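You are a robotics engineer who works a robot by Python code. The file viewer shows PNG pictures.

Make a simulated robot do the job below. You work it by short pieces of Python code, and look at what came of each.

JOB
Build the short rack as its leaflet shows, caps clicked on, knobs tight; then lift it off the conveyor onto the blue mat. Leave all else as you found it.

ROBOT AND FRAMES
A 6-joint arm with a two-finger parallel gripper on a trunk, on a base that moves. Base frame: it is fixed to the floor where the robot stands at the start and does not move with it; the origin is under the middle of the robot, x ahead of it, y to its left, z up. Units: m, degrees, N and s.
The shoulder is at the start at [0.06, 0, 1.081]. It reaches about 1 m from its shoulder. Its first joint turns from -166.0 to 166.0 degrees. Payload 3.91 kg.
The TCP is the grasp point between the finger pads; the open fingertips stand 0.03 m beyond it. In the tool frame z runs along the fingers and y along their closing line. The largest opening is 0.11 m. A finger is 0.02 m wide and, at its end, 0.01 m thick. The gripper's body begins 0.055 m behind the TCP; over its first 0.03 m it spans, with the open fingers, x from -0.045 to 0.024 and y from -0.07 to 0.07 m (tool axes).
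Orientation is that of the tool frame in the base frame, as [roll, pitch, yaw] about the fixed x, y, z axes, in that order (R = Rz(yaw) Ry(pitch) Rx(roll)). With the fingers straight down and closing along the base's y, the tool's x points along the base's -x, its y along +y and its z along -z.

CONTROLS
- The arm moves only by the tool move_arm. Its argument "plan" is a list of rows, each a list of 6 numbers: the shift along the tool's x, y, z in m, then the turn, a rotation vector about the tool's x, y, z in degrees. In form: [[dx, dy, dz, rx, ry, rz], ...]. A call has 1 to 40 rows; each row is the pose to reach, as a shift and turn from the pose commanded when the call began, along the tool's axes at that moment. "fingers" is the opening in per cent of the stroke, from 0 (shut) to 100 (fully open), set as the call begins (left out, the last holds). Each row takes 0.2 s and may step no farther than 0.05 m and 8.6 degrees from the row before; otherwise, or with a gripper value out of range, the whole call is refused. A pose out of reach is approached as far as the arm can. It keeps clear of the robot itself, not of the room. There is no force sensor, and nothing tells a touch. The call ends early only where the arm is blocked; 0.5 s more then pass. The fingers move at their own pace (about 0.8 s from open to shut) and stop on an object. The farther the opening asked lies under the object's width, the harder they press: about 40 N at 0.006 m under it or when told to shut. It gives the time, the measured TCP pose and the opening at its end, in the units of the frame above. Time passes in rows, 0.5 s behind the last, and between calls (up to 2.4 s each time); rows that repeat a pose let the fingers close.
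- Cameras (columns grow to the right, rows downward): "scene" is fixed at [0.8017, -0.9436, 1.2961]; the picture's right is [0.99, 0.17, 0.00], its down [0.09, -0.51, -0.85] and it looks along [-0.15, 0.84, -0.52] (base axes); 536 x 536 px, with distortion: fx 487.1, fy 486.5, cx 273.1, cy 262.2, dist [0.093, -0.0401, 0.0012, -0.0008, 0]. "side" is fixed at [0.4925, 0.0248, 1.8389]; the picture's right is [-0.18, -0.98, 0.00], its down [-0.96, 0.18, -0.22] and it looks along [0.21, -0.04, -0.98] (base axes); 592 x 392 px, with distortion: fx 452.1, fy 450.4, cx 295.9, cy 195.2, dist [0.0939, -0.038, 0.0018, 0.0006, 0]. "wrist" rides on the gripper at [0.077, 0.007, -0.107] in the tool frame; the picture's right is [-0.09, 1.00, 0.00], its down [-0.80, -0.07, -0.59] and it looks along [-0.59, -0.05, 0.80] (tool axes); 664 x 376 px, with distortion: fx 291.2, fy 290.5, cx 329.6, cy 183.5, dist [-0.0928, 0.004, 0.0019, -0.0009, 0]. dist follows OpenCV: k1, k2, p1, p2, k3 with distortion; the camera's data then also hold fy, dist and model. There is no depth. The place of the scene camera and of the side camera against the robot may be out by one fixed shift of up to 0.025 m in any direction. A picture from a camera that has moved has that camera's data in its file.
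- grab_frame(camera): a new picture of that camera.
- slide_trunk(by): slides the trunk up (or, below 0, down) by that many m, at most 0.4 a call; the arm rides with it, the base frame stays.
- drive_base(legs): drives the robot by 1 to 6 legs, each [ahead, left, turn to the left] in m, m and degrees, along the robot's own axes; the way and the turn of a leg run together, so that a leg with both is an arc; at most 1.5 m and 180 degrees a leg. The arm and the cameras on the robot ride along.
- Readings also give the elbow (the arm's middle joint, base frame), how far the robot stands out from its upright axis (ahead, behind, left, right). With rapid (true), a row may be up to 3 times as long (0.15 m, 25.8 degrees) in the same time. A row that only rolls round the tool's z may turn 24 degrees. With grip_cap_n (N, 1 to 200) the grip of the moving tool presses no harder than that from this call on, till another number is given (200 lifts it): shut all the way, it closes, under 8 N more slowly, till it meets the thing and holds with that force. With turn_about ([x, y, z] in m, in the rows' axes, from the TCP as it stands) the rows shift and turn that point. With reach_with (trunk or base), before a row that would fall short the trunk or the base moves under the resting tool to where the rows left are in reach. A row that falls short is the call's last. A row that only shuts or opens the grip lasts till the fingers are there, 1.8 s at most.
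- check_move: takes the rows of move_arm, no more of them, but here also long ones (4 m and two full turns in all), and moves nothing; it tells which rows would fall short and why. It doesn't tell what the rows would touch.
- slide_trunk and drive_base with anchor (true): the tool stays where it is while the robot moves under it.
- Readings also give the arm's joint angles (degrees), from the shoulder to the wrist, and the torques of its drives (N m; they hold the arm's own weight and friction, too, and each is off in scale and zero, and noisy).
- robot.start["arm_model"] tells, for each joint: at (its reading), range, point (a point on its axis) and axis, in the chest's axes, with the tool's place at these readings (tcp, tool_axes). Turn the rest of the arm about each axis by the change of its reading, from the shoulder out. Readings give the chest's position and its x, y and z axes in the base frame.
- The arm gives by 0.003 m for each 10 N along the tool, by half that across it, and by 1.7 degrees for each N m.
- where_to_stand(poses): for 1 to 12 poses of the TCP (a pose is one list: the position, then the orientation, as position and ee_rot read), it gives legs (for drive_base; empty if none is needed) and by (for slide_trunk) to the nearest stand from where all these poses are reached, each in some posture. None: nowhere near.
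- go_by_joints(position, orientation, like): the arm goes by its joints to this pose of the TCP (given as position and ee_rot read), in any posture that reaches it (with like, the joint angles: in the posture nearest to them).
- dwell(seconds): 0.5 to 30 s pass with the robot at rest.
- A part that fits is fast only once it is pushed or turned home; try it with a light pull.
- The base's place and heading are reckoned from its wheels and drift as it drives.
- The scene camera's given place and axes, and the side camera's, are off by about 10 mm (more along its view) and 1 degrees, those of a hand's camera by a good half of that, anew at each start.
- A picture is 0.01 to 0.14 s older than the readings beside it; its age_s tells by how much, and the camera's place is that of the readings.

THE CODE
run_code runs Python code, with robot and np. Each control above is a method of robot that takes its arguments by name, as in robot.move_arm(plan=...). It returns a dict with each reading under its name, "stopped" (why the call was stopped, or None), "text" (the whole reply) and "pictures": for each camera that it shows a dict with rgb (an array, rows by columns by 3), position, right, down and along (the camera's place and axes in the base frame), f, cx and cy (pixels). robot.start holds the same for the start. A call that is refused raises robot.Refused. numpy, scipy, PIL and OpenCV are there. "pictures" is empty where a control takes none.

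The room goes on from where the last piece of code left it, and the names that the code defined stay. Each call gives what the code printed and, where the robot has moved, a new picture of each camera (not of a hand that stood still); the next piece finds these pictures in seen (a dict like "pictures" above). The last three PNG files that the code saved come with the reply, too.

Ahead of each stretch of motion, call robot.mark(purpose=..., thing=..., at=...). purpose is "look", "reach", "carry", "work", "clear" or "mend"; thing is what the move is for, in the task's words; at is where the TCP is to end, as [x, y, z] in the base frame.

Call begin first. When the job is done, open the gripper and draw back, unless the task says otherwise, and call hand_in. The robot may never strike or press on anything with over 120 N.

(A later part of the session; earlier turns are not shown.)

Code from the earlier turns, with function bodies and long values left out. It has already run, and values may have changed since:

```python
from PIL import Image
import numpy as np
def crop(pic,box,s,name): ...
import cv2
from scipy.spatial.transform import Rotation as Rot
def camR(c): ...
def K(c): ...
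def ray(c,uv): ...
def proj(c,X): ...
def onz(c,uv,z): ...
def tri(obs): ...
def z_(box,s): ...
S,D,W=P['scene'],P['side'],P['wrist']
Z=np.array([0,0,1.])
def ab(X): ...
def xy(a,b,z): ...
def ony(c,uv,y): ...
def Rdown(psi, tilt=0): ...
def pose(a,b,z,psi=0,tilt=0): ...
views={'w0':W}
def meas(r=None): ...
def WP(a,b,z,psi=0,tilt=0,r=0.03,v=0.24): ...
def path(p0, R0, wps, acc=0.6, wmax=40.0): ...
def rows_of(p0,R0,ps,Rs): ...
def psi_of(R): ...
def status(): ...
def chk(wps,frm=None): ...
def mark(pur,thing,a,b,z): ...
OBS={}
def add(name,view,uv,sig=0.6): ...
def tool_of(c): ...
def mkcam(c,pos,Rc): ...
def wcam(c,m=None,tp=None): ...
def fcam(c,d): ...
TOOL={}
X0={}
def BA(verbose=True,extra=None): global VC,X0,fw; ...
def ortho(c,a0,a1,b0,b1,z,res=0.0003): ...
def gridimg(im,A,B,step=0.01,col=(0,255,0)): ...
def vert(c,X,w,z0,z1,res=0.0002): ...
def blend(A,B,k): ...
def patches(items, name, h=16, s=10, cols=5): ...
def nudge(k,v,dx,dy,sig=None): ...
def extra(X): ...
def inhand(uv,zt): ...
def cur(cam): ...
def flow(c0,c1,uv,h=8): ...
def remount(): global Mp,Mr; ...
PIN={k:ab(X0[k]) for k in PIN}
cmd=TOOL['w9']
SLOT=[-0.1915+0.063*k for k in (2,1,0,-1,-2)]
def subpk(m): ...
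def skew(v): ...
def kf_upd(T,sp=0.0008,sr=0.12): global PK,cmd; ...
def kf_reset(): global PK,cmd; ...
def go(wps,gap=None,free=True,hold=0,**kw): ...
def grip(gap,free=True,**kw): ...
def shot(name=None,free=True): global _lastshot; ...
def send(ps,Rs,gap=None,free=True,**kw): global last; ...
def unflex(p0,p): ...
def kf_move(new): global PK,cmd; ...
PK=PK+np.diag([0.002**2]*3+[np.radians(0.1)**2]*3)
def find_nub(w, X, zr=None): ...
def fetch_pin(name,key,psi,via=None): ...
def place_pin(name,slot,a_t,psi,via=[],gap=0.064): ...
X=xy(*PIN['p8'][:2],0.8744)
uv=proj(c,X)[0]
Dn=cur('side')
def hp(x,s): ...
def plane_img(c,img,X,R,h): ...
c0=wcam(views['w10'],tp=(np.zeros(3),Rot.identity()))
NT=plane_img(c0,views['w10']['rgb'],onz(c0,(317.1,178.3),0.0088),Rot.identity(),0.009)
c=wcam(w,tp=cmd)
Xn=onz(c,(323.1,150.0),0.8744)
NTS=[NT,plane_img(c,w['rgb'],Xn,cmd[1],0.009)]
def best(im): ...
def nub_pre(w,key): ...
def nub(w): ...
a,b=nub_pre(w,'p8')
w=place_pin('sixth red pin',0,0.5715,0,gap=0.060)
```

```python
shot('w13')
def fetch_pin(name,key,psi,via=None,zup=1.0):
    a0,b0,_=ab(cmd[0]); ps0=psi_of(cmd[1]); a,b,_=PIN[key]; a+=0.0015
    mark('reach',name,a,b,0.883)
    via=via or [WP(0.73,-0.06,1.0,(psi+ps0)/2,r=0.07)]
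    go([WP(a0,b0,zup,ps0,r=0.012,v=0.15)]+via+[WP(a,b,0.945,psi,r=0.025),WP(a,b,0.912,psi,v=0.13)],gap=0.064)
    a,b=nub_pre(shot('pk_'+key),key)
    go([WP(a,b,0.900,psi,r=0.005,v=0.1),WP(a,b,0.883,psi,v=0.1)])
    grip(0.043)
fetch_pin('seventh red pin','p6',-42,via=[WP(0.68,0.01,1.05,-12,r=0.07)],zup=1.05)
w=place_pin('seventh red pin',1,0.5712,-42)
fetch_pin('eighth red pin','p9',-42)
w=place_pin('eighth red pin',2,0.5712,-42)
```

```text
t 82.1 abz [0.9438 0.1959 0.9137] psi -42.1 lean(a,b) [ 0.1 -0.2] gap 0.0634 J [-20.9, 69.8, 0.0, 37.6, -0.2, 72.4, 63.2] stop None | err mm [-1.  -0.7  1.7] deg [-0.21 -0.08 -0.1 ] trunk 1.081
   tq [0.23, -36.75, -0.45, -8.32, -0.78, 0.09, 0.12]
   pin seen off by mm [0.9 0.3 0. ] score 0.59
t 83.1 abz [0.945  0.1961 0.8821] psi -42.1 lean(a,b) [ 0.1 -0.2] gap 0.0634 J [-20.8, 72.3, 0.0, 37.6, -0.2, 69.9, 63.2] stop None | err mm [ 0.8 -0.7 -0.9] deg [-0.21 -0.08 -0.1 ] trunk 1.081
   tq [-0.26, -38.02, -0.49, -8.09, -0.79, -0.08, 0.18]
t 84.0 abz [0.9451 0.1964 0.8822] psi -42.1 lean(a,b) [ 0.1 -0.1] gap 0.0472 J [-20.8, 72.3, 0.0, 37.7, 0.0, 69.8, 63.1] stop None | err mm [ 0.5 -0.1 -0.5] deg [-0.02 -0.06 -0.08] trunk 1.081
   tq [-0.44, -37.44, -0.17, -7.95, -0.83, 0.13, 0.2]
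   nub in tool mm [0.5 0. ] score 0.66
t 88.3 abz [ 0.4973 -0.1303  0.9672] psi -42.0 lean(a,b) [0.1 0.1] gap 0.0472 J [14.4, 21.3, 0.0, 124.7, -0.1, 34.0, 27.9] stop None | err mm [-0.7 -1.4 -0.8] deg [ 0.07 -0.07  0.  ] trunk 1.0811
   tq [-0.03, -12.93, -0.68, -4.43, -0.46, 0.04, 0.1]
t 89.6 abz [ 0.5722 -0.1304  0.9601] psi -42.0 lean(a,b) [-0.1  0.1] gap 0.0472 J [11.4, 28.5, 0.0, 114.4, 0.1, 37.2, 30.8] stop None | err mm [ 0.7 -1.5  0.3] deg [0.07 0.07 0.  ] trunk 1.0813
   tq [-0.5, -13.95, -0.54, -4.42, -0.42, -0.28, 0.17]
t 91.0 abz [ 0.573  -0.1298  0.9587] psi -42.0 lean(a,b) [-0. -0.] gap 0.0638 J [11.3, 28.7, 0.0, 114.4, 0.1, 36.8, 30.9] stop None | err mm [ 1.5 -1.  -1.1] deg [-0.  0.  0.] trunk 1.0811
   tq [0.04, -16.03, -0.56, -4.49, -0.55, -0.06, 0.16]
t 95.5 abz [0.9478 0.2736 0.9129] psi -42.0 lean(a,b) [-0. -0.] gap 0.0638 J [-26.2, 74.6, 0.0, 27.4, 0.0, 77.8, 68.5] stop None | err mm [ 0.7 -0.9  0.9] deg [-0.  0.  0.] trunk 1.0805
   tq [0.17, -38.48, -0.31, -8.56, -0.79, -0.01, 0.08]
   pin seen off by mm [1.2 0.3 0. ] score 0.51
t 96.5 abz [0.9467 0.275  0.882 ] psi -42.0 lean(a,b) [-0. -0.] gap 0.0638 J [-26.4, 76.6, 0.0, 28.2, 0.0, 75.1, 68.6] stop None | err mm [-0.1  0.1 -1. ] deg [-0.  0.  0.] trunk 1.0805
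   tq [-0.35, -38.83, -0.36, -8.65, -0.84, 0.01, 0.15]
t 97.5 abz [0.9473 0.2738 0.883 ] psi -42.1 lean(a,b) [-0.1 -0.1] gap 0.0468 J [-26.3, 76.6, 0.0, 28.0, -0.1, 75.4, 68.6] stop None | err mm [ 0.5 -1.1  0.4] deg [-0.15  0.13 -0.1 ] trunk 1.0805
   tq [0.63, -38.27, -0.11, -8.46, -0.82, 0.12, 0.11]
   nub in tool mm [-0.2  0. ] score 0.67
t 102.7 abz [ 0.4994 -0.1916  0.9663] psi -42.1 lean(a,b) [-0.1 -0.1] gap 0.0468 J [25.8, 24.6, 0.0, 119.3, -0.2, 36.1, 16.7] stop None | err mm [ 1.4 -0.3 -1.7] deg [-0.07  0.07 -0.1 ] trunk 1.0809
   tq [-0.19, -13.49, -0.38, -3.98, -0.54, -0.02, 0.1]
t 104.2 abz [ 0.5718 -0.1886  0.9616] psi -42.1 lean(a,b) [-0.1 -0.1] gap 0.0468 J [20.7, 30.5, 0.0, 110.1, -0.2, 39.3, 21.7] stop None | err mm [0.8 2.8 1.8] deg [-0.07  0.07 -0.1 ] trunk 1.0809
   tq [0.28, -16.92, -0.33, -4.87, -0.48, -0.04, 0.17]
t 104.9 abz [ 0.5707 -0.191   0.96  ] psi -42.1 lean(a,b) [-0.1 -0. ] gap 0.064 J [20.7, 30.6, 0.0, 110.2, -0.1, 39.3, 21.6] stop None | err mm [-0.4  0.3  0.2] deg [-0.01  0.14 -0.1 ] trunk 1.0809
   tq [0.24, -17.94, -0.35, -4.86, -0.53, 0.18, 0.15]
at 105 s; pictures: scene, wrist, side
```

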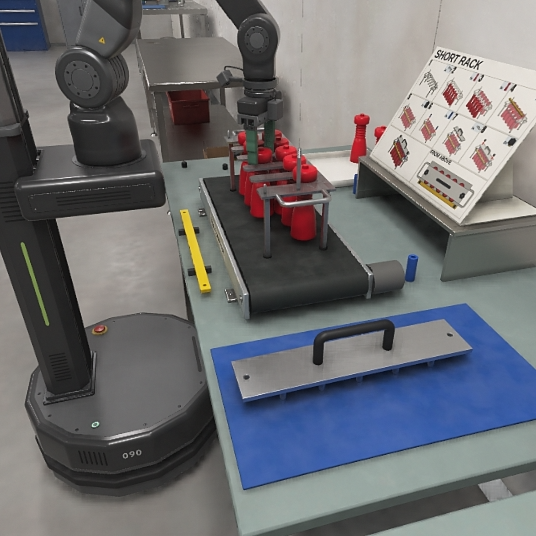

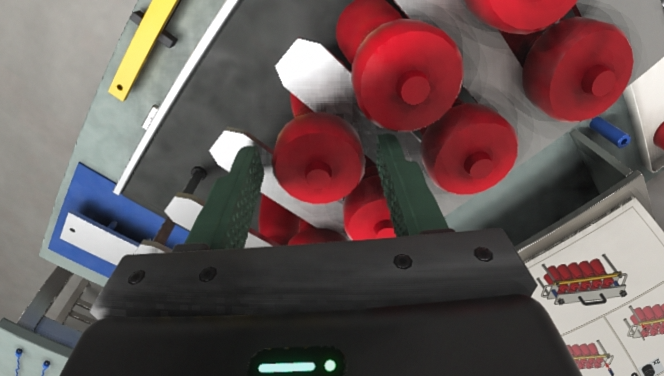

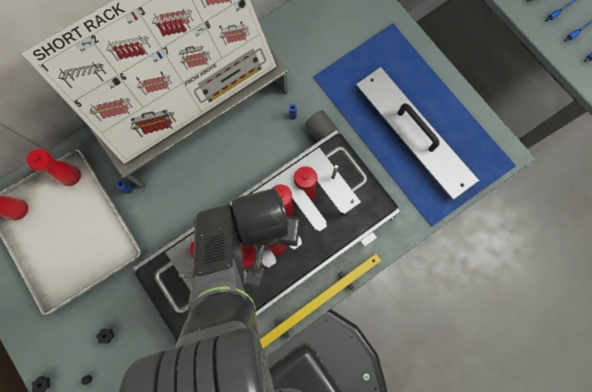

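```python
shot('w14')
print(PIN['p4'],PIN['p10'])
for key in ('p4','p10'):
    a,b,_=PIN[key]; a+=0.003
    for psi,t in ((-42,0),(0,0),(10,8),(10,12),(15,15)):
        rows=rows_of(*meas(),*zip(*[(w['p'],w['R']) for w in [WP(0.73,-0.06,1.0,psi,t),WP(a,b,0.945,psi,t),WP(a,b,0.883,psi,t),WP(a+0.01,b,0.883,psi,t)]]))
        print(key,psi,t,robot.check_move(plan=rows)['text'])
```

```text
[1.0193 0.1242 0.8745] [1.0167 0.2681 0.8745]
p4 -42 0 every row is in reach
p4 0 0 every row is in reach
p4 10 8 every row is in reach
p4 10 12 every row is in reach
p4 15 15 every row is in reach
p10 -42 0 would fall short: row 2, 3, 4 (row 2: joint 3 at its end (1 is at the shoulder); short by 0.028 m and 0.0 degrees; no clear posture reaches the last pose from here; it does with the base 0.1 m ahead and 0.0 to the left; it does with the tool turned by [29.0, -9.0, 0.0] degrees about the base axes; with reach_with the robot looks for a place from which the rows are in reach)
p10 0 0 would fall short: row 2, 3, 4 (row 2: joint 3 at its end (1 is at the shoulder); short by 0.028 m and 0.0 degrees; no clear posture reaches the last pose from here; it does with the base 0.1 m ahead and 0.0 to the left; it does with the tool turned by [28.0, -10.0, 0.0] degrees about the base axes; with reach_with the robot looks for a place from which the rows are in reach)
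p10 10 8 every row is in reach
p10 10 12 every row is in reach
p10 15 15 every row is in reach
at 105 s; pictures: scene, wrist, side
```

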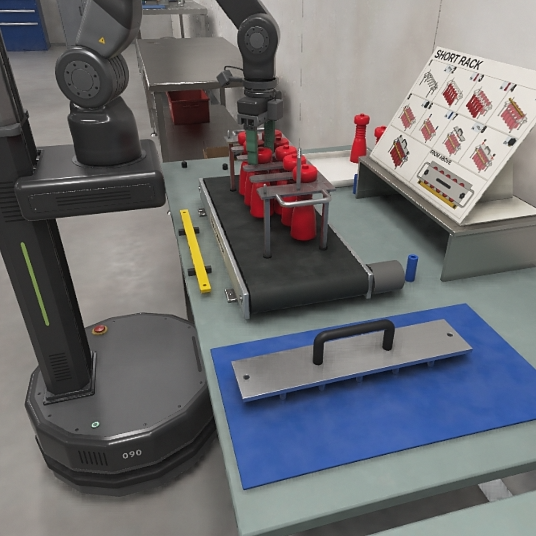

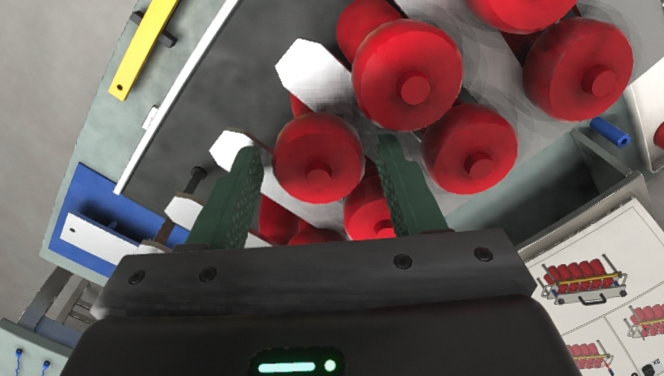

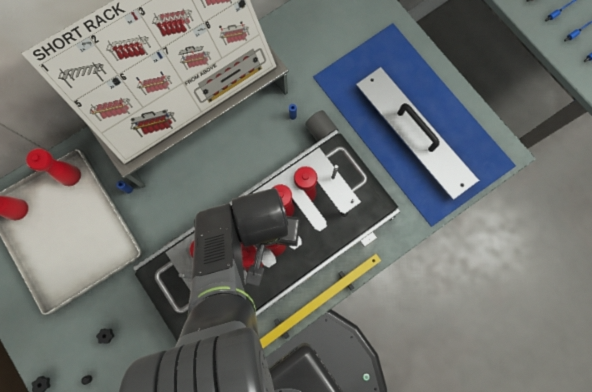

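```python
def GP(a,b,z,psi,t,**k):
    # waypoint for the pad centre 0.02 down the fingers; z as for an upright hand
    w=WP(a,b,z,psi,t,**k); w['p']=w['p']-0.02*Z-0.02*w['R'].apply([0,0,1.])+0.008*np.sin(np.radians(t))*Z; return w
def nub_w(w,a,b,psi):
    p,s=best(plane_img(wcam(w,tp=cmd),w['rgb'],xy(a,b,0.8744),Rdown(psi),0.017)); d=p*0.00025-0.008
    o=ab(Rdown(psi).apply([d[0],d[1],0])); print('   pin seen off by mm',np.round(o*1000,1),'score %.2f'%s); assert s>0.3 and np.abs(d).max()<0.007
    return a+o[0],b+o[1]
def lean_pin(name,key,slot,psi,t,psi2=-42,a_t=0.5712):
    a0,b0,_=ab(cmd[0]); R0=cmd[1]; a,b,_=PIN[key]; a+=0.0025
    mark('reach',name,a,b,0.883)
    go([dict(p=cmd[0]+0.04*Z,R=R0,r=0.012,v=0.15),GP(0.73,-0.06,1.0,(psi-42)/2,t,r=0.07),GP(a,b,0.945,psi,t,r=0.025),GP(a,b,0.912,psi,t,v=0.13)])
    a,b=nub_w(shot('pk_'+key),a,b,psi)
    go([GP(a,b,0.900,psi,t,r=0.005,v=0.1),GP(a,b,0.883,psi,t,v=0.1)])
    grip(0.043)
    a,b=nub_w(shot(),a,b,psi)
    g=cmd[0]+0.02*cmd[1].apply([0,0,1.]); o=ab(Rot.from_euler('z',psi2-psi,degrees=True).apply(xy(a,b,g[2])-g)); at,bt=a_t-o[0],SLOT[slot]-o[1]
    ga,gb,_=ab(g)
    mark('carry',name,at,bt,0.960)
    go([GP(ga,gb,0.975,psi,t,r=0.05,v=0.2),GP(0.483,0.095,0.975,psi2,t,r=0.075),GP(0.483,bt,0.968,psi2,t,r=0.015),GP(0.498,bt,0.968,psi2,t,v=0.1)])
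    shot('mo_'+name)
    go([GP(0.512,bt,0.967,psi2,t,r=0.005,v=0.1),GP(at,bt,0.966,psi2,t,r=0.006,v=0.1),GP(at,bt,0.9598,psi2,t,v=0.04)],free=False)
    w=shot('pl_'+name,free=False)
    mark('clear',name,at,bt,1.0)
    grip(0.064)
lean_pin('ninth red pin','p4',3,-5,8)
```

```text
t 109.3 abz [1.0184 0.1245 0.9136] psi -5.1 lean(a,b) [ 8.  -0.8] gap 0.064 J [-14.6, 74.6, 0.0, 28.0, -3.1, 69.6, 20.7] stop None | err mm [-0.6 -0.   0.7] deg [-0.11 -0.09 -0.11] trunk 1.0811
   tq [0.16, -38.23, -0.52, -9.42, -0.85, 0.0, 0.1]
   pin seen off by mm [-0.5  0.1  0. ] score 0.83
t 110.3 abz [1.0191 0.1238 0.8852] psi -5.1 lean(a,b) [ 8.  -0.8] gap 0.064 J [-14.5, 76.8, 0.0, 28.2, -3.1, 67.3, 20.8] stop None | err mm [ 0.6 -0.8  1.3] deg [-0.11 -0.09 -0.11] trunk 1.0811
   tq [0.04, -38.98, -0.74, -8.51, -0.88, -0.17, 0.14]
t 111.5 abz [1.0192 0.1236 0.8854] psi -4.5 lean(a,b) [ 8.1 -0.3] gap 0.0473 J [-14.4, 76.7, 0.0, 28.2, -2.6, 67.1, 20.0] stop None | err mm [ 0.4 -0.6  1. ] deg [ 0.31 -0.1   0.57] trunk 1.0811
   tq [-0.07, -38.48, -0.45, -9.17, -0.8, 0.06, 0.11]
   pin seen off by mm [ 0.4 -0.7 -0. ] score 0.71
t 117.1 abz [ 0.4976 -0.2533  0.9677] psi -42.0 lean(a,b) [ 5.9 -5.2] gap 0.0473 J [34.7, 25.7, 0.0, 117.9, -2.1, 28.6, 9.2] stop None | err mm [ 1.7 -1.  -1.2] deg [0.14 0.01 0.01] trunk 1.0814
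   tq [-0.18, -15.09, -0.68, -4.7, -0.46, -0.12, 0.13]
t 118.3 abz [ 0.5703 -0.2503  0.963 ] psi -41.9 lean(a,b) [ 5.7 -5.3] gap 0.0473 J [27.9, 31.0, 0.0, 110.0, -4.2, 31.3, 17.6] stop None | err mm [1.  2.  2.3] deg [0.06 0.21 0.09] trunk 1.0816
   tq [-1.03, -15.4, -0.46, -4.21, -0.1, 0.0, 0.14]
t 119.1 abz [ 0.5715 -0.2484  0.9623] psi -42.0 lean(a,b) [ 5.9 -5.1] gap 0.0641 J [28.1, 31.2, 0.0, 109.9, -3.3, 31.3, 16.8] stop None | err mm [2.3 3.9 1.6] deg [0.28 0.02 0.03] trunk 1.0813
   tq [0.26, -18.23, -0.55, -5.29, -0.47, 0.0, 0.14]
at 119 s; pictures: scene, wrist, side
```

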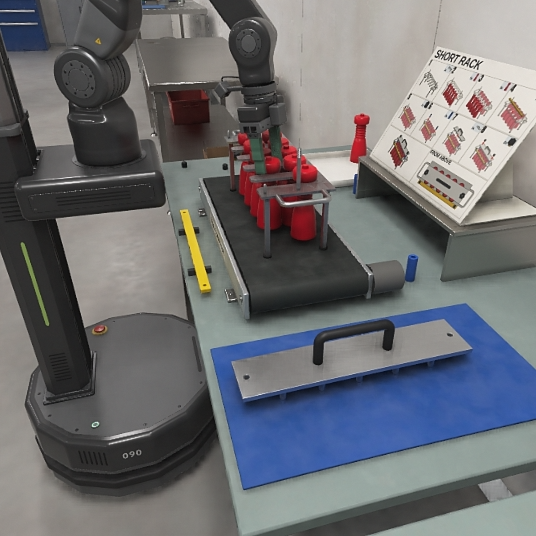

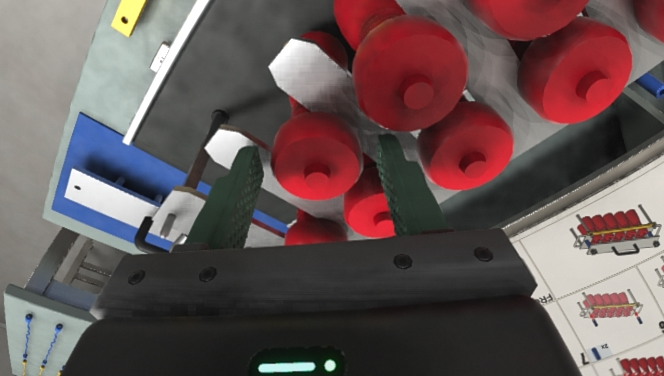

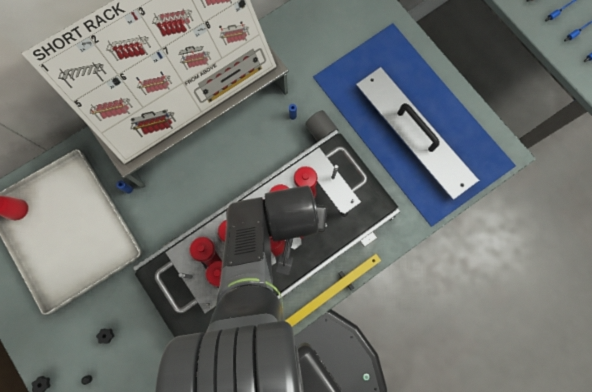

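```python
PK=PK+np.diag([0.001**2]*3+[0]*3); kf_upd(meas()); shot('w15')
lean_pin('tenth red pin','p10',4,8,12)
```

```text
t 124.0 abz [1.0146 0.2647 0.9129] psi 7.9 lean(a,b) [11.8  1.5] gap 0.0641 J [-24.5, 78.4, 0.0, 20.4, -3.8, 69.5, 17.7] stop None | err mm [-0.5 -2.8 -0.3] deg [-0.1  -0.01 -0.12] trunk 1.0806
   tq [0.14, -39.57, -0.59, -9.2, -0.84, -0.25, 0.08]
   pin seen off by mm [0.2 0.8 0. ] score 0.73
t 125.0 abz [1.0142 0.2673 0.8839] psi 7.9 lean(a,b) [11.8  1.5] gap 0.0641 J [-24.7, 80.5, 0.0, 20.7, -3.9, 67.2, 18.1] stop None | err mm [-1.1 -1.1 -0.3] deg [-0.1  -0.01 -0.12] trunk 1.0806
   tq [0.05, -39.88, -0.85, -9.13, -0.92, -0.22, 0.08]
t 126.5 abz [1.0143 0.2692 0.8841] psi 7.7 lean(a,b) [11.8  1.3] gap 0.0475 J [-24.8, 80.6, 0.0, 20.4, -4.1, 67.5, 18.3] stop None | err mm [-0.6  1.2  0. ] deg [-0.27 -0.04 -0.24] trunk 1.0806
   tq [-0.1, -39.53, -0.64, -8.83, -0.76, -0.08, 0.15]
   pin seen off by mm [ 0.6 -0.3 -0. ] score 0.52
t 132.5 abz [ 0.4968 -0.3143  0.9676] psi -42.0 lean(a,b) [ 8.9 -8. ] gap 0.0475 J [42.8, 28.8, 0.0, 112.6, 0.2, 26.6, -0.8] stop None | err mm [ 1.9 -0.7 -1.6] deg [-0.  0.  0.] trunk 1.0808
   tq [0.16, -17.29, -0.48, -4.89, -0.61, -0.3, 0.13]
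t 133.7 abz [ 0.5668 -0.313   0.9625] psi -42.0 lean(a,b) [ 8.7 -8.1] gap 0.0475 J [36.0, 33.6, 0.0, 105.8, -3.1, 28.7, 8.8] stop None | err mm [-0.5  0.6  1.5] deg [-0.15  0.13 -0.04] trunk 1.0809
   tq [-0.8, -17.4, -0.63, -5.32, -0.31, -0.34, 0.08]
t 134.5 abz [ 0.566  -0.3135  0.9611] psi -41.8 lean(a,b) [ 8.7 -7.9] gap 0.0646 J [36.1, 33.7, 0.0, 105.8, -2.7, 28.6, 8.2] stop None | err mm [-1.3  0.1  0.1] deg [-0.01  0.14  0.18] trunk 1.0807
   tq [0.56, -20.34, -0.77, -5.79, -0.47, -0.08, 0.09]
at 135 s; pictures: scene, wrist, side
```

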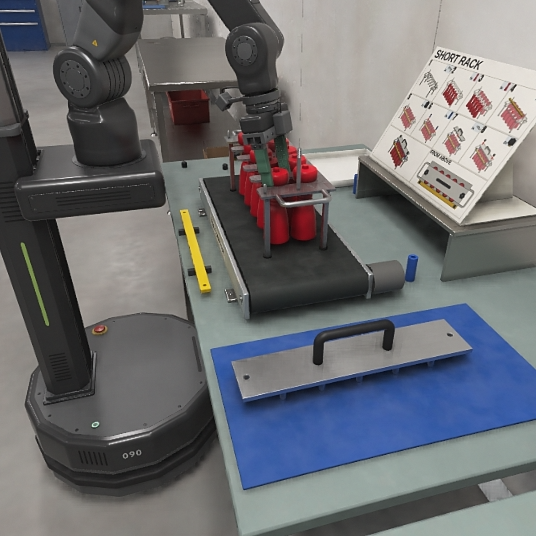

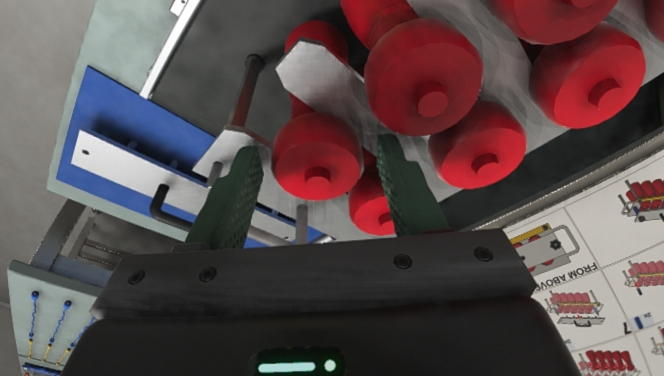

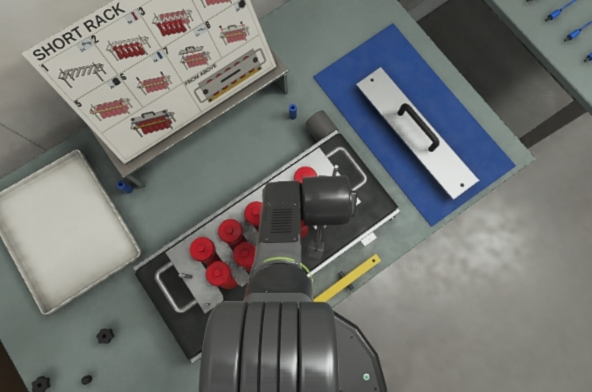

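```python
shot('w16')
way=[dict(p=cmd[0]+0.05*Z,R=cmd[1],r=0.015,v=0.15),WP(0.50,-0.28,1.03,-85)]
way2=[WP(0.412,-0.225,0.99,-90,r=0.05),WP(0.409,-0.22,0.87,-90)]
chk(way+way2+[WP(0.409,-0.22,0.76,-90)])
mark('reach','yellow bar',0.409,-0.22,0.763)
go(way); shot('w17')
go(way2,gap=0.05); shot('w18')
crop(views['w17'],(100,0,560,260),3.5,'a.png');crop(views['w18'],(100,0,560,260),3.5,'b.png')
```

```text
every row is in reach
t 136.8 abz [ 0.4986 -0.2779  1.0295] psi -85.0 lean(a,b) [0.2 0.1] gap 0.0646 J [38.6, 22.1, 0.0, 106.3, 0.1, 51.5, 46.5] stop None | err mm [-1.4  2.1 -0.5] deg [ 0.12 -0.19 -0.  ] trunk 1.0808
   tq [0.34, -15.55, -0.82, -6.49, -0.62, 0.05, 0.17]
t 138.6 abz [ 0.4089 -0.2209  0.8701] psi -89.8 lean(a,b) [0.1 0.1] gap 0.0504 J [41.1, 41.1, 0.0, 128.1, 0.5, 10.8, 48.3] stop None | err mm [-0.1 -0.9  0.1] deg [ 0.1 -0.1  0.2] trunk 1.0808
   tq [-0.15, -17.3, -0.69, -0.77, -0.13, 0.04, 0.23]
at 139 s; pictures: scene, wrist, side, a.png, b.png
```

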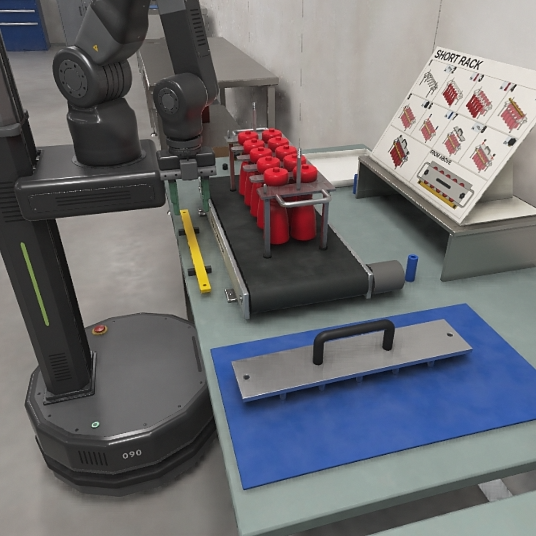

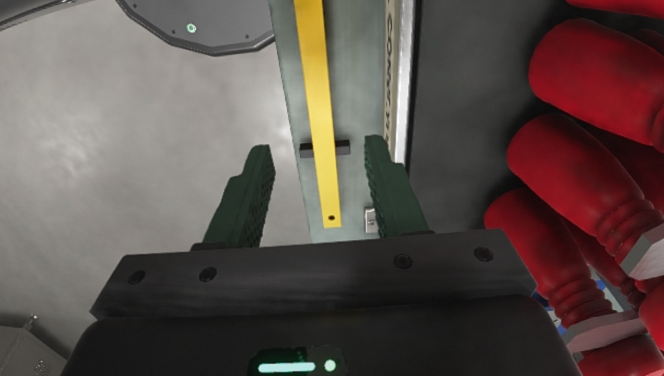

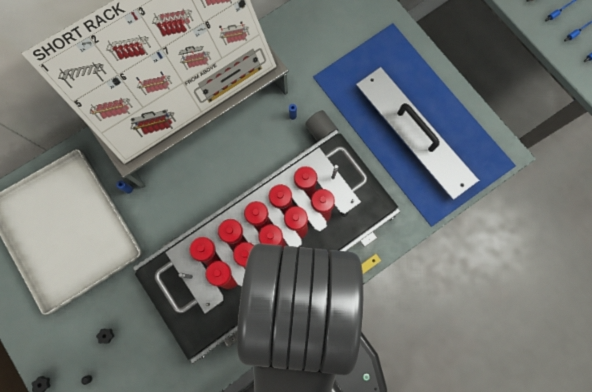

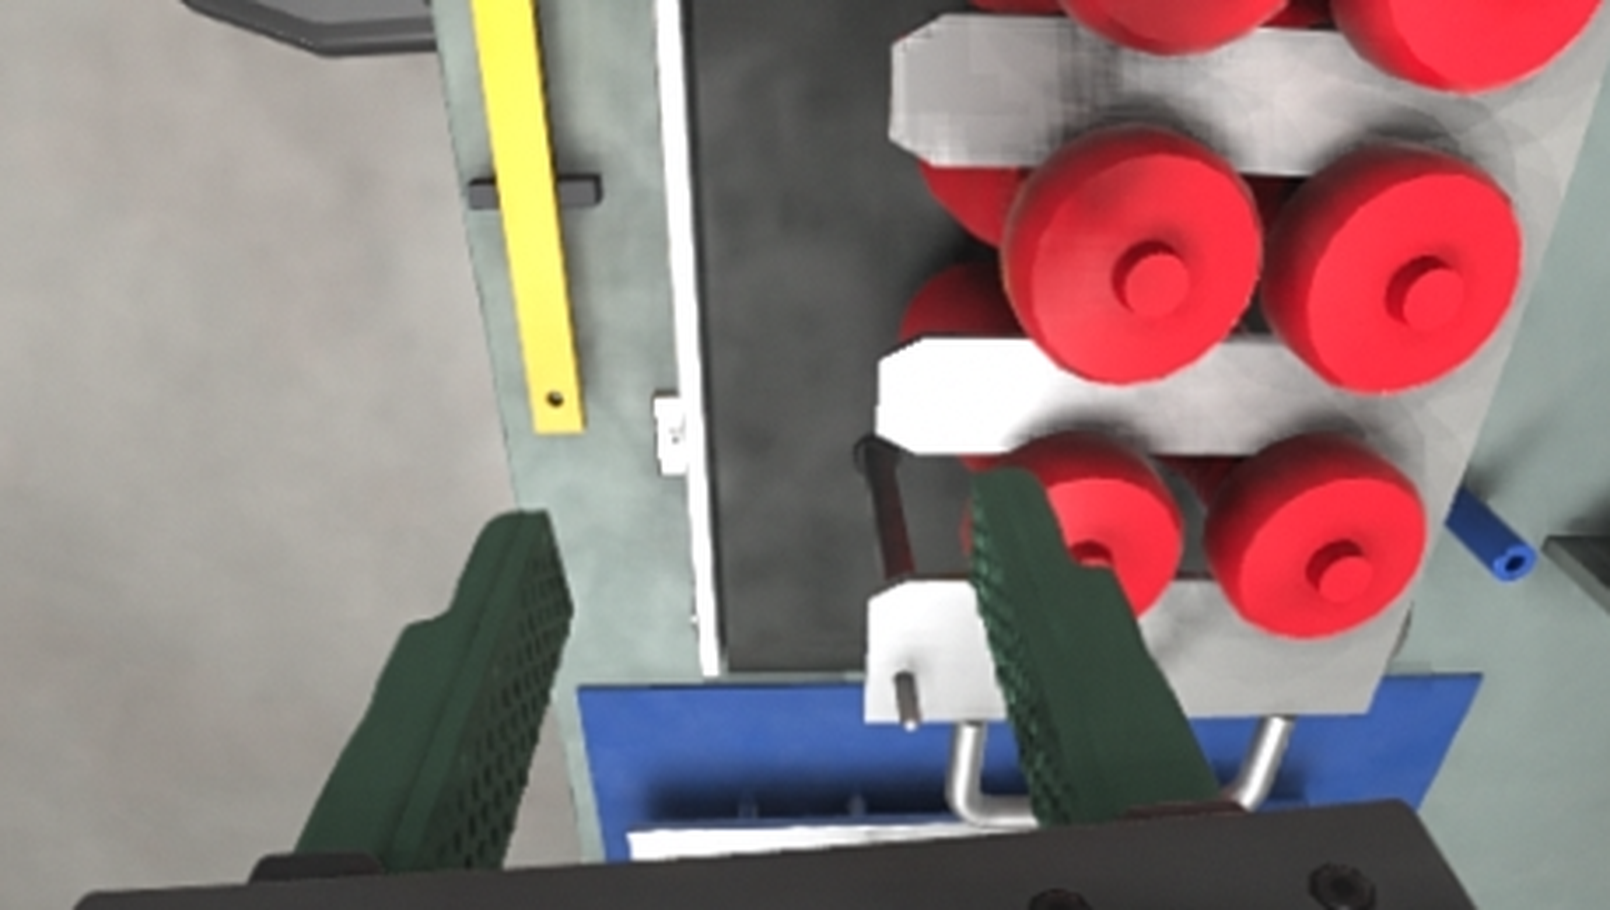

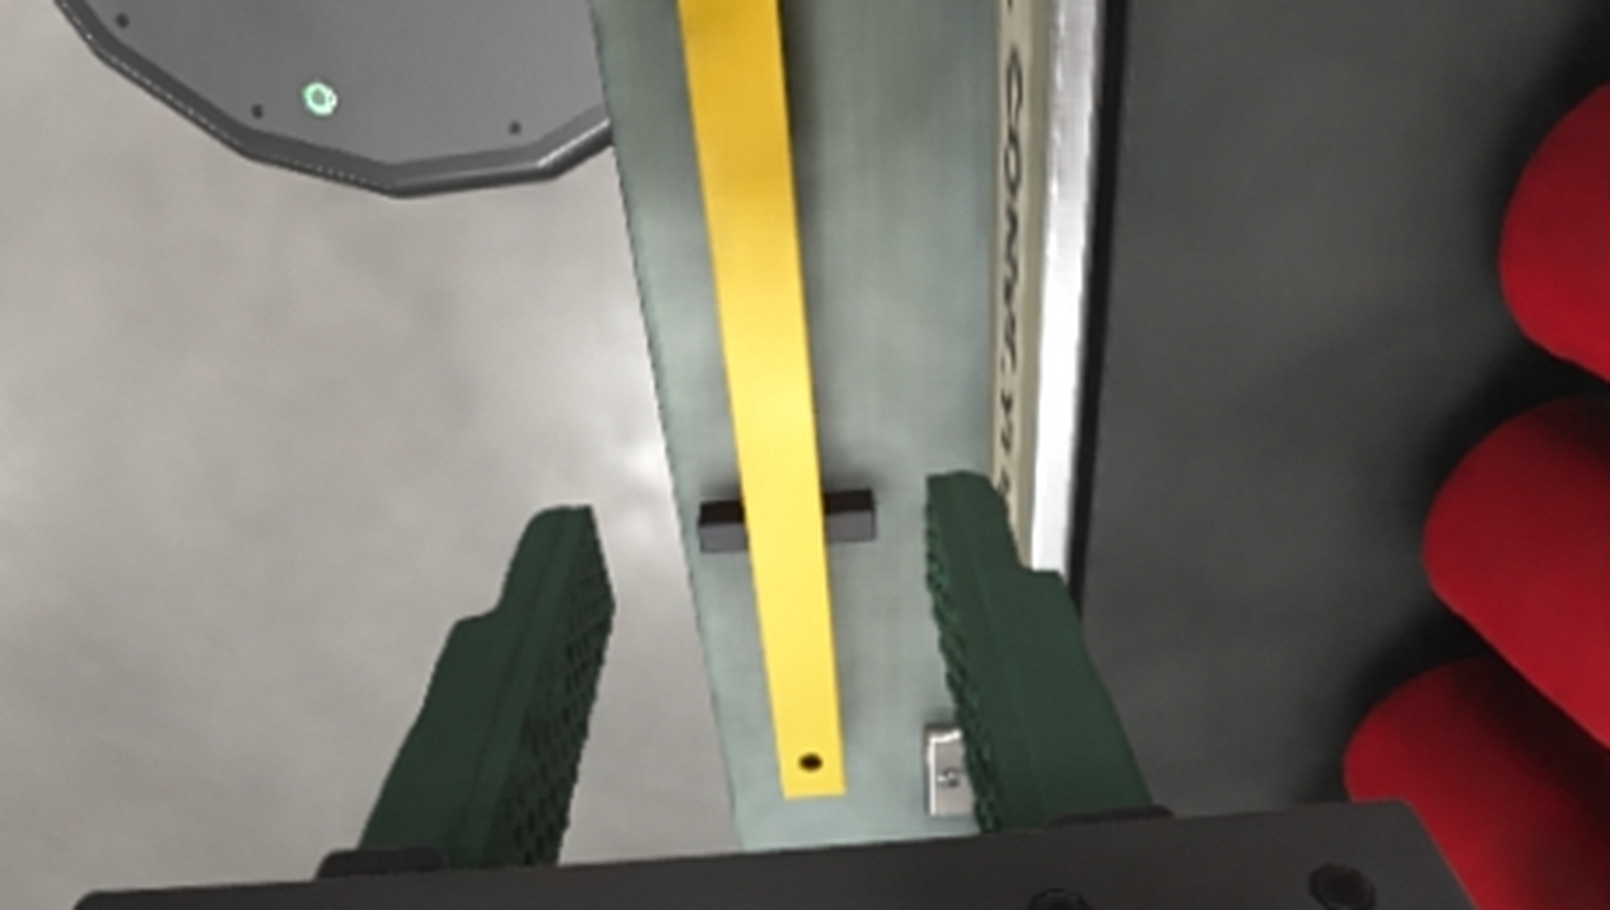

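```python
X0['pinFb']=X0['pinF']-0.019*Z
cand=['pinF','pinN','rodtopF','rodtopN','rackc1','rackc2','rackc3','rackc4','barhole_near','barhole_far','cap1','k1','spacerN','spacerF']
vs=['w13','mo_sixth red pin','w11','w12','w14','w15','w16','mo_seventh red pin','mo_ninth red pin','mo_tenth red pin','w17','w18','pk_p8']
def visible(uv): return 8<uv[0]<656 and 6<uv[1]<(228+(520-uv[0])*0.065 if 100<uv[0]<545 else 300)
its=[];KEYS=[]
for v in vs:
    c=wcam(views[v],tp=TOOL[v])
    for k in cand:
        uv=proj(c,X0[k])[0]
        if (X0[k]-c['position'])@c['along']>0.03 and visible(uv) and np.dot(ray(c,uv),(X0[k]-c['position'])/np.linalg.norm(X0[k]-c['position']))>0.9999:
            its.append(('%d %s %s'%(len(its),k,v[:6]),views[v],uv));KEYS.append((k,v,uv))
print(len(its))
patches(its[:35],'a.png',h=12,s=10,cols=7)
if len(its)>35: patches(its[35:],'b.png',h=12,s=10,cols=7)
```

```text
41
at 139 s; pictures: a.png, b.png
```

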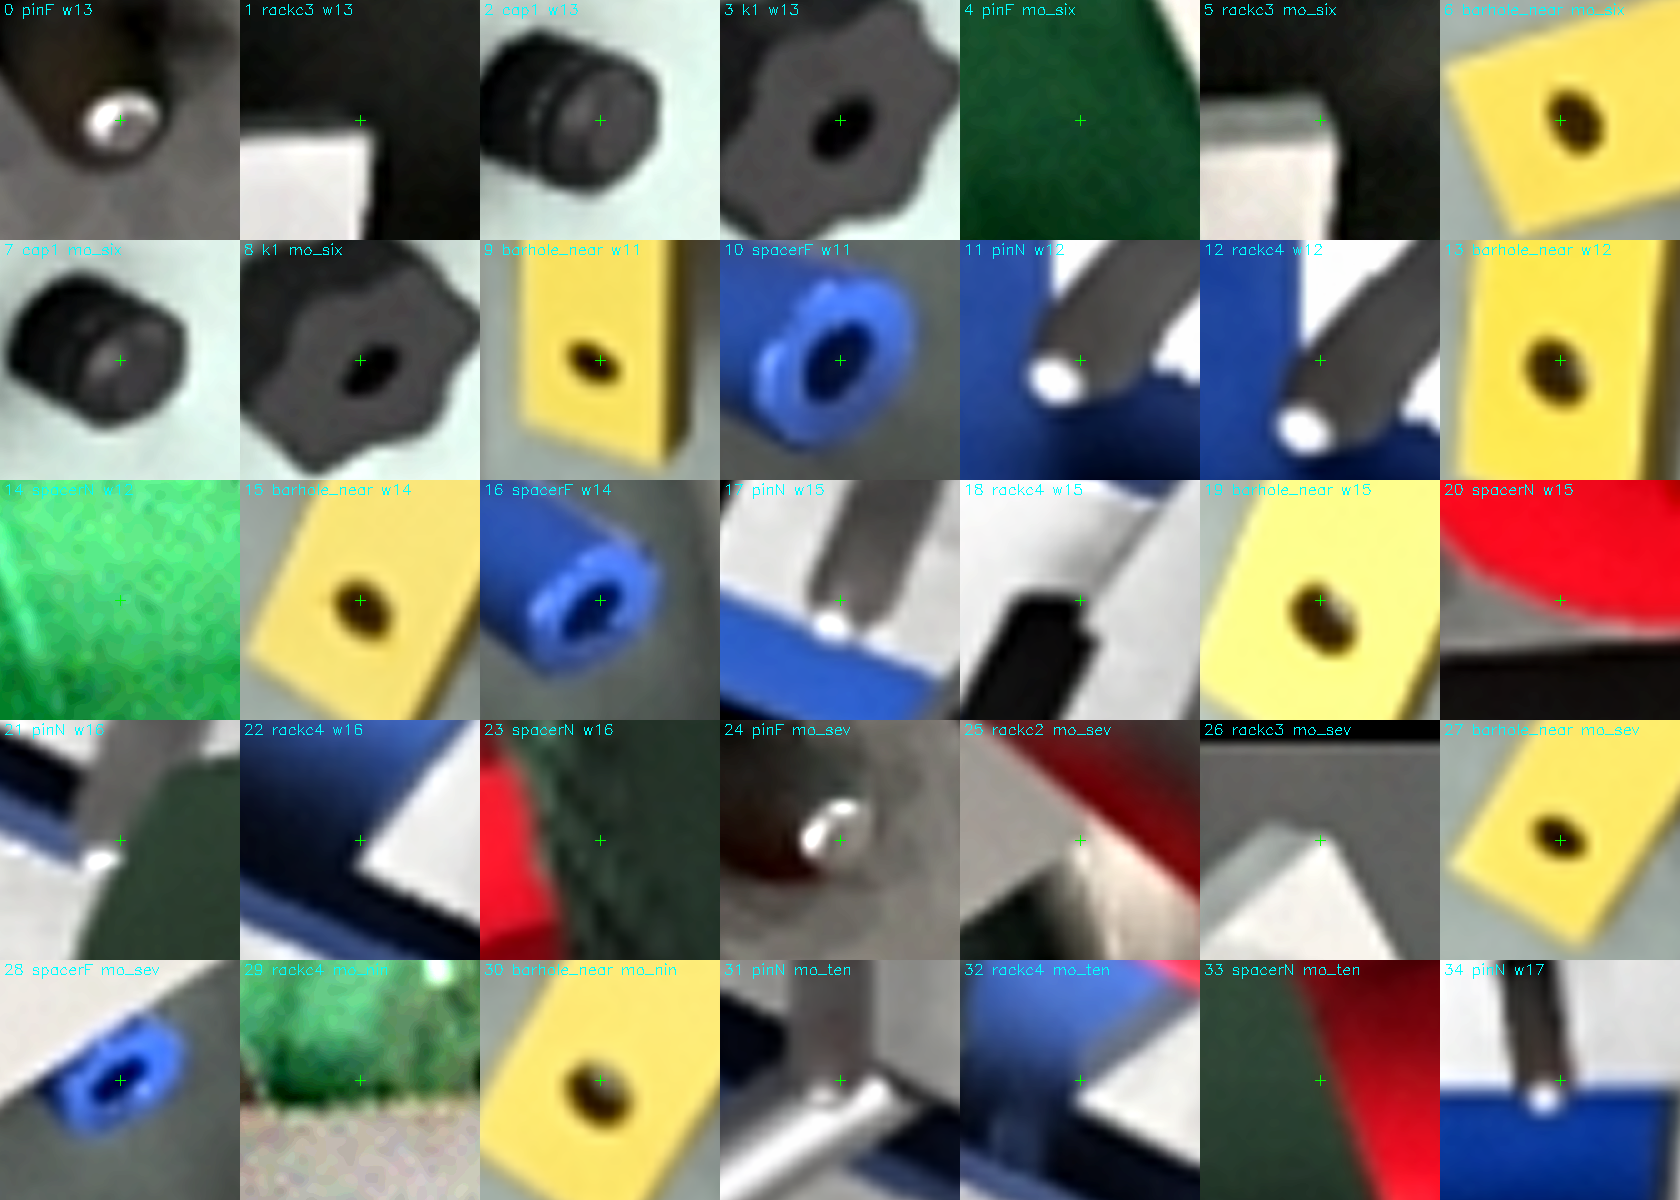

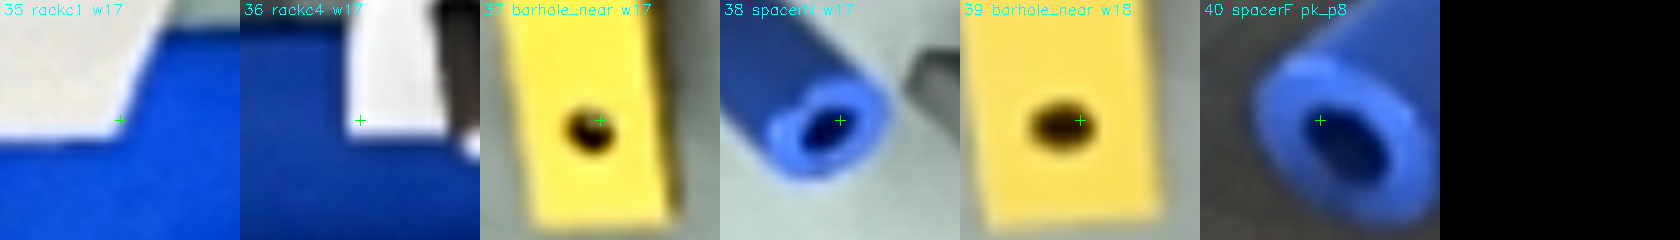

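```python
for i,d in {0:(.2,.2),1:(1.6,1.1),2:(.8,.3),3:(.3,.8),5:(1.9,2.7),6:(1.6,.3),7:(1.5,.8),8:(1,1.1),9:(-.7,.3),10:(-.3,.2),11:(-2.4,2.1),13:(-.3,1.3),15:(.2,1),16:(-.7,.9),17:(-.9,2.6),19:(.3,1.9),21:(-2.2,1.8),22:(-.6,2.8),24:(-.4,-.9),26:(.8,-.4),27:(-.1,-.2),28:(-.1,-.3),30:(-.1,1.5),32:(-.8,2.2),34:(-1.6,1.8),35:(-.1,1.9),36:(-1.4,1.7),37:(-1,1.1),38:(-1.1,.9),39:(-1.7,.7),40:(2.5,2.5)}.items():
    k,v,uv=KEYS[i]; add(k,v,uv+d,0.5)
Dn=cur('side'); Sn=cur('scene')
for k in ('rackc3','rackc4','rackc1','rackc2'): print(k,flow(D,Dn,OBS[k]['D'][0],5))
def extra(X):
    z=np.array([X[k][2] for k in PIN]); zr=np.array([X[k][2] for k in('rackc1','rackc2','rackc3','rackc4')])
    d=X['rodtopF']-X['rodtopN']; L=np.linalg.norm(d); e=X['pinF']-X['pinN']
    return np.r_[(z-z.mean())/0.0003,(zr-zr.mean())/0.0003,d[2]/0.0002,(e-d)/0.0002,(X['spacerN'][2]-X['spacerF'][2])/0.0003,(X['pinF']-X['rodtopF'])@d/L/0.0002,
      (np.linalg.norm(X['barhole_far']-X['barhole_near'])-L)/0.0003,(X['barhole_far']-X['barhole_near'])[2]/0.0003,(np.linalg.norm(X['plhole1']-X['plhole2'])-L)/0.0003,(X['plhole1']-X['plhole2'])[2]/0.0003,
      (X['rackc2']-X['rackc1']-X['rackc3']+X['rackc4'])/0.0003,np.cross(X['rackc2']-X['rackc1'],d)[2]/L/0.0003]
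import time; t0=time.time(); BA(False,extra); print(time.time()-t0)
for k in cand+['plhole1','plhole2']: print(k,ab(X0[k]),{v[:6]:round(float(np.linalg.norm(proj(VC[v],X0[k])[0]-o[0])),1) for v,o in OBS[k].items()})
zb=X0['barhole_near'][2]
Image.fromarray(gridimg(*ortho(VC['w18'],0.38,0.44,-0.39,-0.14,zb,0.00015))).save('a.png')
Image.fromarray(gridimg(*ortho(Dn,0.51,0.68,-0.40,0.02,0.9498))).save('b.png')
crop(S,(178,250,222,300),20,'c.png')
```

```text
rackc3 [ 0.0773 -0.2793]
rackc4 [-0.0118 -0.0192]
rackc1 [ 0.0032 -0.0038]
rackc2 [ 0.0744 -0.025 ]
cost 44.958617350632046 271 mount [ 5.2296  3.9965 -1.382 ] [-1.0053 -0.274   0.0316] sd [0.3751 0.3029 0.8125] [0.0673 0.0934 0.0804] fing [-0.0694 -0.0006]
S [-0.0013  0.0105 -0.0063] [-0.2972  0.1886  0.0246] D [-0.0215  0.0171 -0.0022] [-0.0494 -0.2167  0.2664] g [ 0.0008 -0.0015  0.0043]
21.430166721343994
pinF [ 0.5337 -0.0165  0.9437] {'S': 0.1, 'D': 0.7, 'w6': 0.3, 'w13': 0.3, 'mo_sev': 0.1}
pinN [ 0.534  -0.3669  0.9438] {'S': 0.3, 'D': 0.6, 'w1': 0.4, 'w2': 0.3, 'w12': 0.1, 'w15': 0.3, 'w16': 0.3, 'w17': 0.0}
rodtopF [ 0.5993 -0.0164  1.0046] {'S': 0.3, 'D': 0.4, 'w1': 0.1, 'w2': 0.3, 'w6': 0.2, 'w7': 0.1}
rodtopN [ 0.5996 -0.3668  1.0046] {'S': 0.5, 'D': 0.2, 'w1': 0.4, 'w2': 0.4}
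rackc1 [ 0.6697 -0.3821  0.925 ] {'S': 0.1, 'D': 0.9, 'w1': 0.9, 'w2': 1.1, 'w17': 0.3}
rackc2 [ 0.6693 -0.0016  0.925 ] {'S': 0.4, 'D': 0.4, 'w2': 0.4, 'w3': 0.6, 'w7': 0.4}
rackc3 [ 0.524  -0.0016  0.9252] {'S': 0.3, 'D': 0.5, 'w6': 0.6, 'w13': 0.3, 'mo_six': 0.4, 'mo_sev': 0.1}
rackc4 [ 0.5244 -0.3822  0.9252] {'S': 0.5, 'D': 0.3, 'w16': 0.4, 'mo_ten': 0.1, 'w17': 0.5}
barhole_near [ 0.4073 -0.3639  0.7393] {'S': 0.4, 'D': 0.3, 'w0': 0.4, 'w2': 0.5, 'w6': 0.4, 'mo_six': 0.2, 'w11': 0.3, 'w12': 0.1, 'w14': 0.2, 'w15': 0.2, 'mo_sev': 0.2, 'mo_nin': 0.3, 'w17': 0.1, 'w18': 0.3}
barhole_far [ 0.4073 -0.0135  0.7393] {'S': 0.4, 'D': 0.2, 'w0': 0.1}
cap1 [0.5756 0.3228 0.7334] {'S': 0.4, 'D': 0.2, 'w1': 0.9, 'w13': 0.0, 'mo_six': 0.1}
k1 [0.6314 0.2398 0.7436] {'D': 0.1, 'w1': 0.6, 'w13': 0.1, 'mo_six': 0.0}
spacerN [ 0.8302 -0.4263  0.7738] {'S': 0.4, 'D': 0.2, 'w1': 0.4, 'w17': 0.1}
spacerF [0.9067 0.0259 0.7738] {'D': 0.4, 'w2': 0.5, 'w3': 0.7, 'w4': 0.5, 'w6': 0.2, 'w11': 0.1, 'w14': 0.2, 'mo_sev': 0.1, 'pk_p8': 0.4}
plhole1 [ 0.4305 -0.6494  0.7534] {'S': 0.1, 'D': 0.2, 'w0': 0.3, 'w2': 0.2}
plhole2 [ 0.7809 -0.6422  0.7534] {'S': 0.3, 'D': 0.3, 'w1': 0.4, 'w2': 0.4}
at 139 s; pictures: a.png, b.png, c.png
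```

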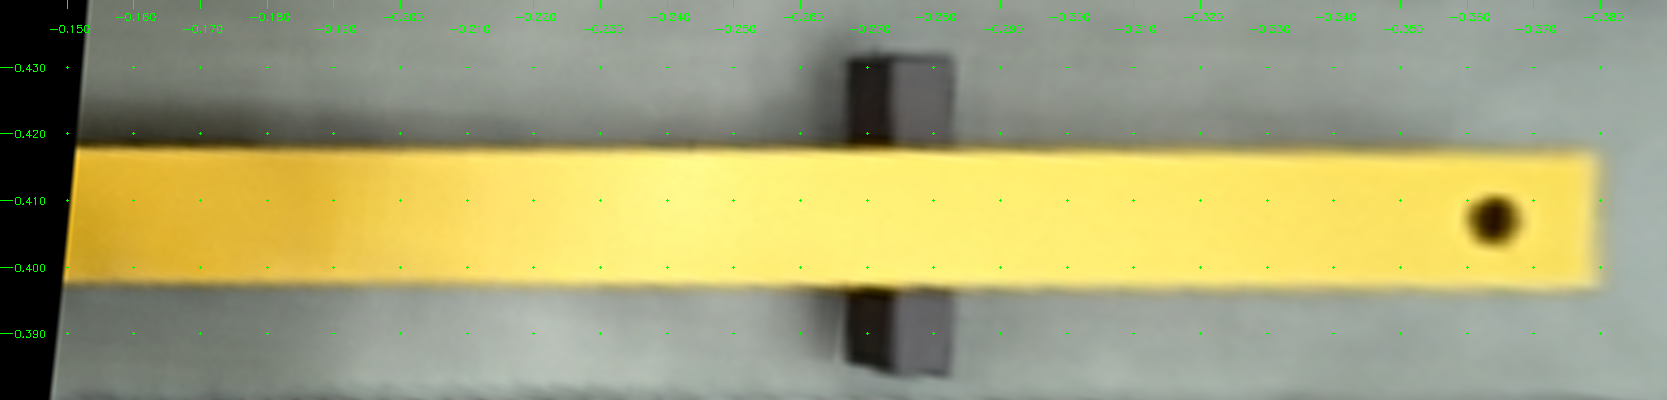

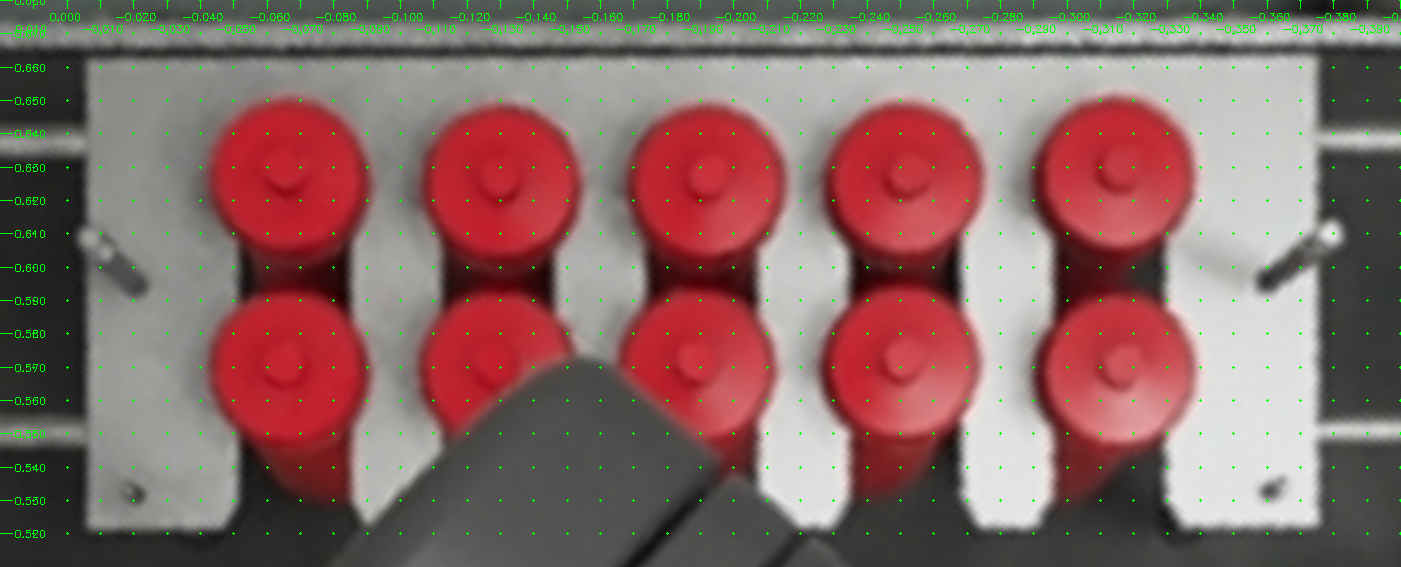

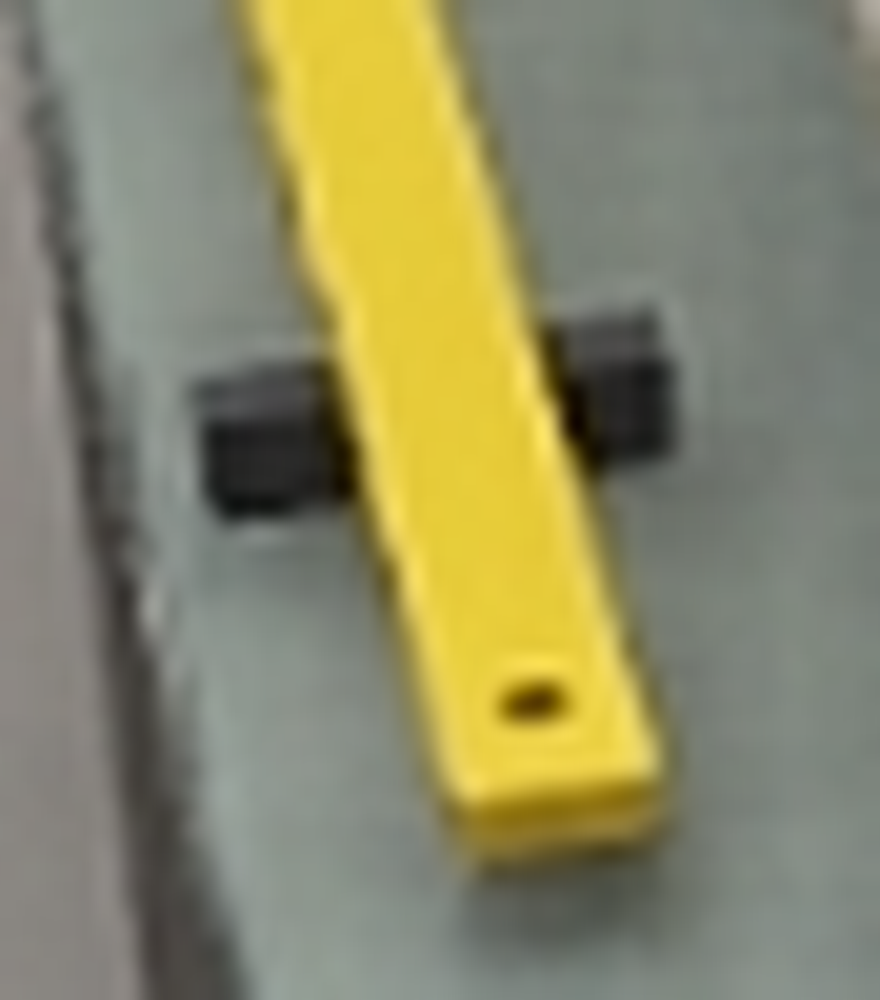

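```python
mark('reach','yellow bar',0.4075,-0.2165,0.760)
go([WP(0.4075,-0.2165,0.785,-90,v=0.12)],gap=0.04)
w=shot('w19')
def bar_edges(c,z,a0,b0,b1):
    im,A,B=ortho(c,a0-0.022,a0+0.022,b0,b1,z,0.0002); f=im.astype(float); y=(f[:,:,0]+f[:,:,1])/2-f[:,:,2]
    out=[]
    for j in range(0,len(B)-10,10):
        col=y[:,j:j+10].mean(1); 
        if col.max()<60: continue
        m=col>0.5*np.percentile(col[col>50],60); idx=np.where(m)[0]; i0,i1=idx[0],idx[-1]
        if i0<2 or i1>len(A)-3: continue
        out.append((B[j+5],(A[i0]+A[i1])/2,A[i0]-A[i1]))
    return np.array(out),(im,A,B)
e,o=bar_edges(wcam(w,tp=cmd),0.7393,0.4075,-0.31,-0.14); e=e[np.abs(e[:,2]-np.median(e[:,2]))<0.0008]
pf=np.polyfit(e[:,0]+0.2165,e[:,1],1); print('bar a',pf[1],'slope deg',np.degrees(pf[0]),'width',np.median(e[:,2]),len(e),'cmd',ab(cmd[0]),psi_of(cmd[1]))
Image.fromarray(gridimg(*o)).save('a.png')
```

```text
t 139.9 abz [ 0.4094 -0.2184  0.784 ] psi -89.8 lean(a,b) [-0.   0.2] gap 0.0406 J [40.5, 59.3, 0.0, 126.4, -1.3, -5.8, 50.8] stop None | err mm [ 1.9 -1.9 -1. ] deg [0.2 0.  0.2] trunk 1.0808
   tq [-0.19, -21.5, -0.36, 1.54, 0.1, 0.19, 0.12]
bar a 0.406778773870058 slope deg 0.31955850401111746 width 0.020199999999997775 78 cmd [ 0.4081 -0.2172  0.7846] -89.94664346228001
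at 140 s; pictures: scene, wrist, side, a.png
```

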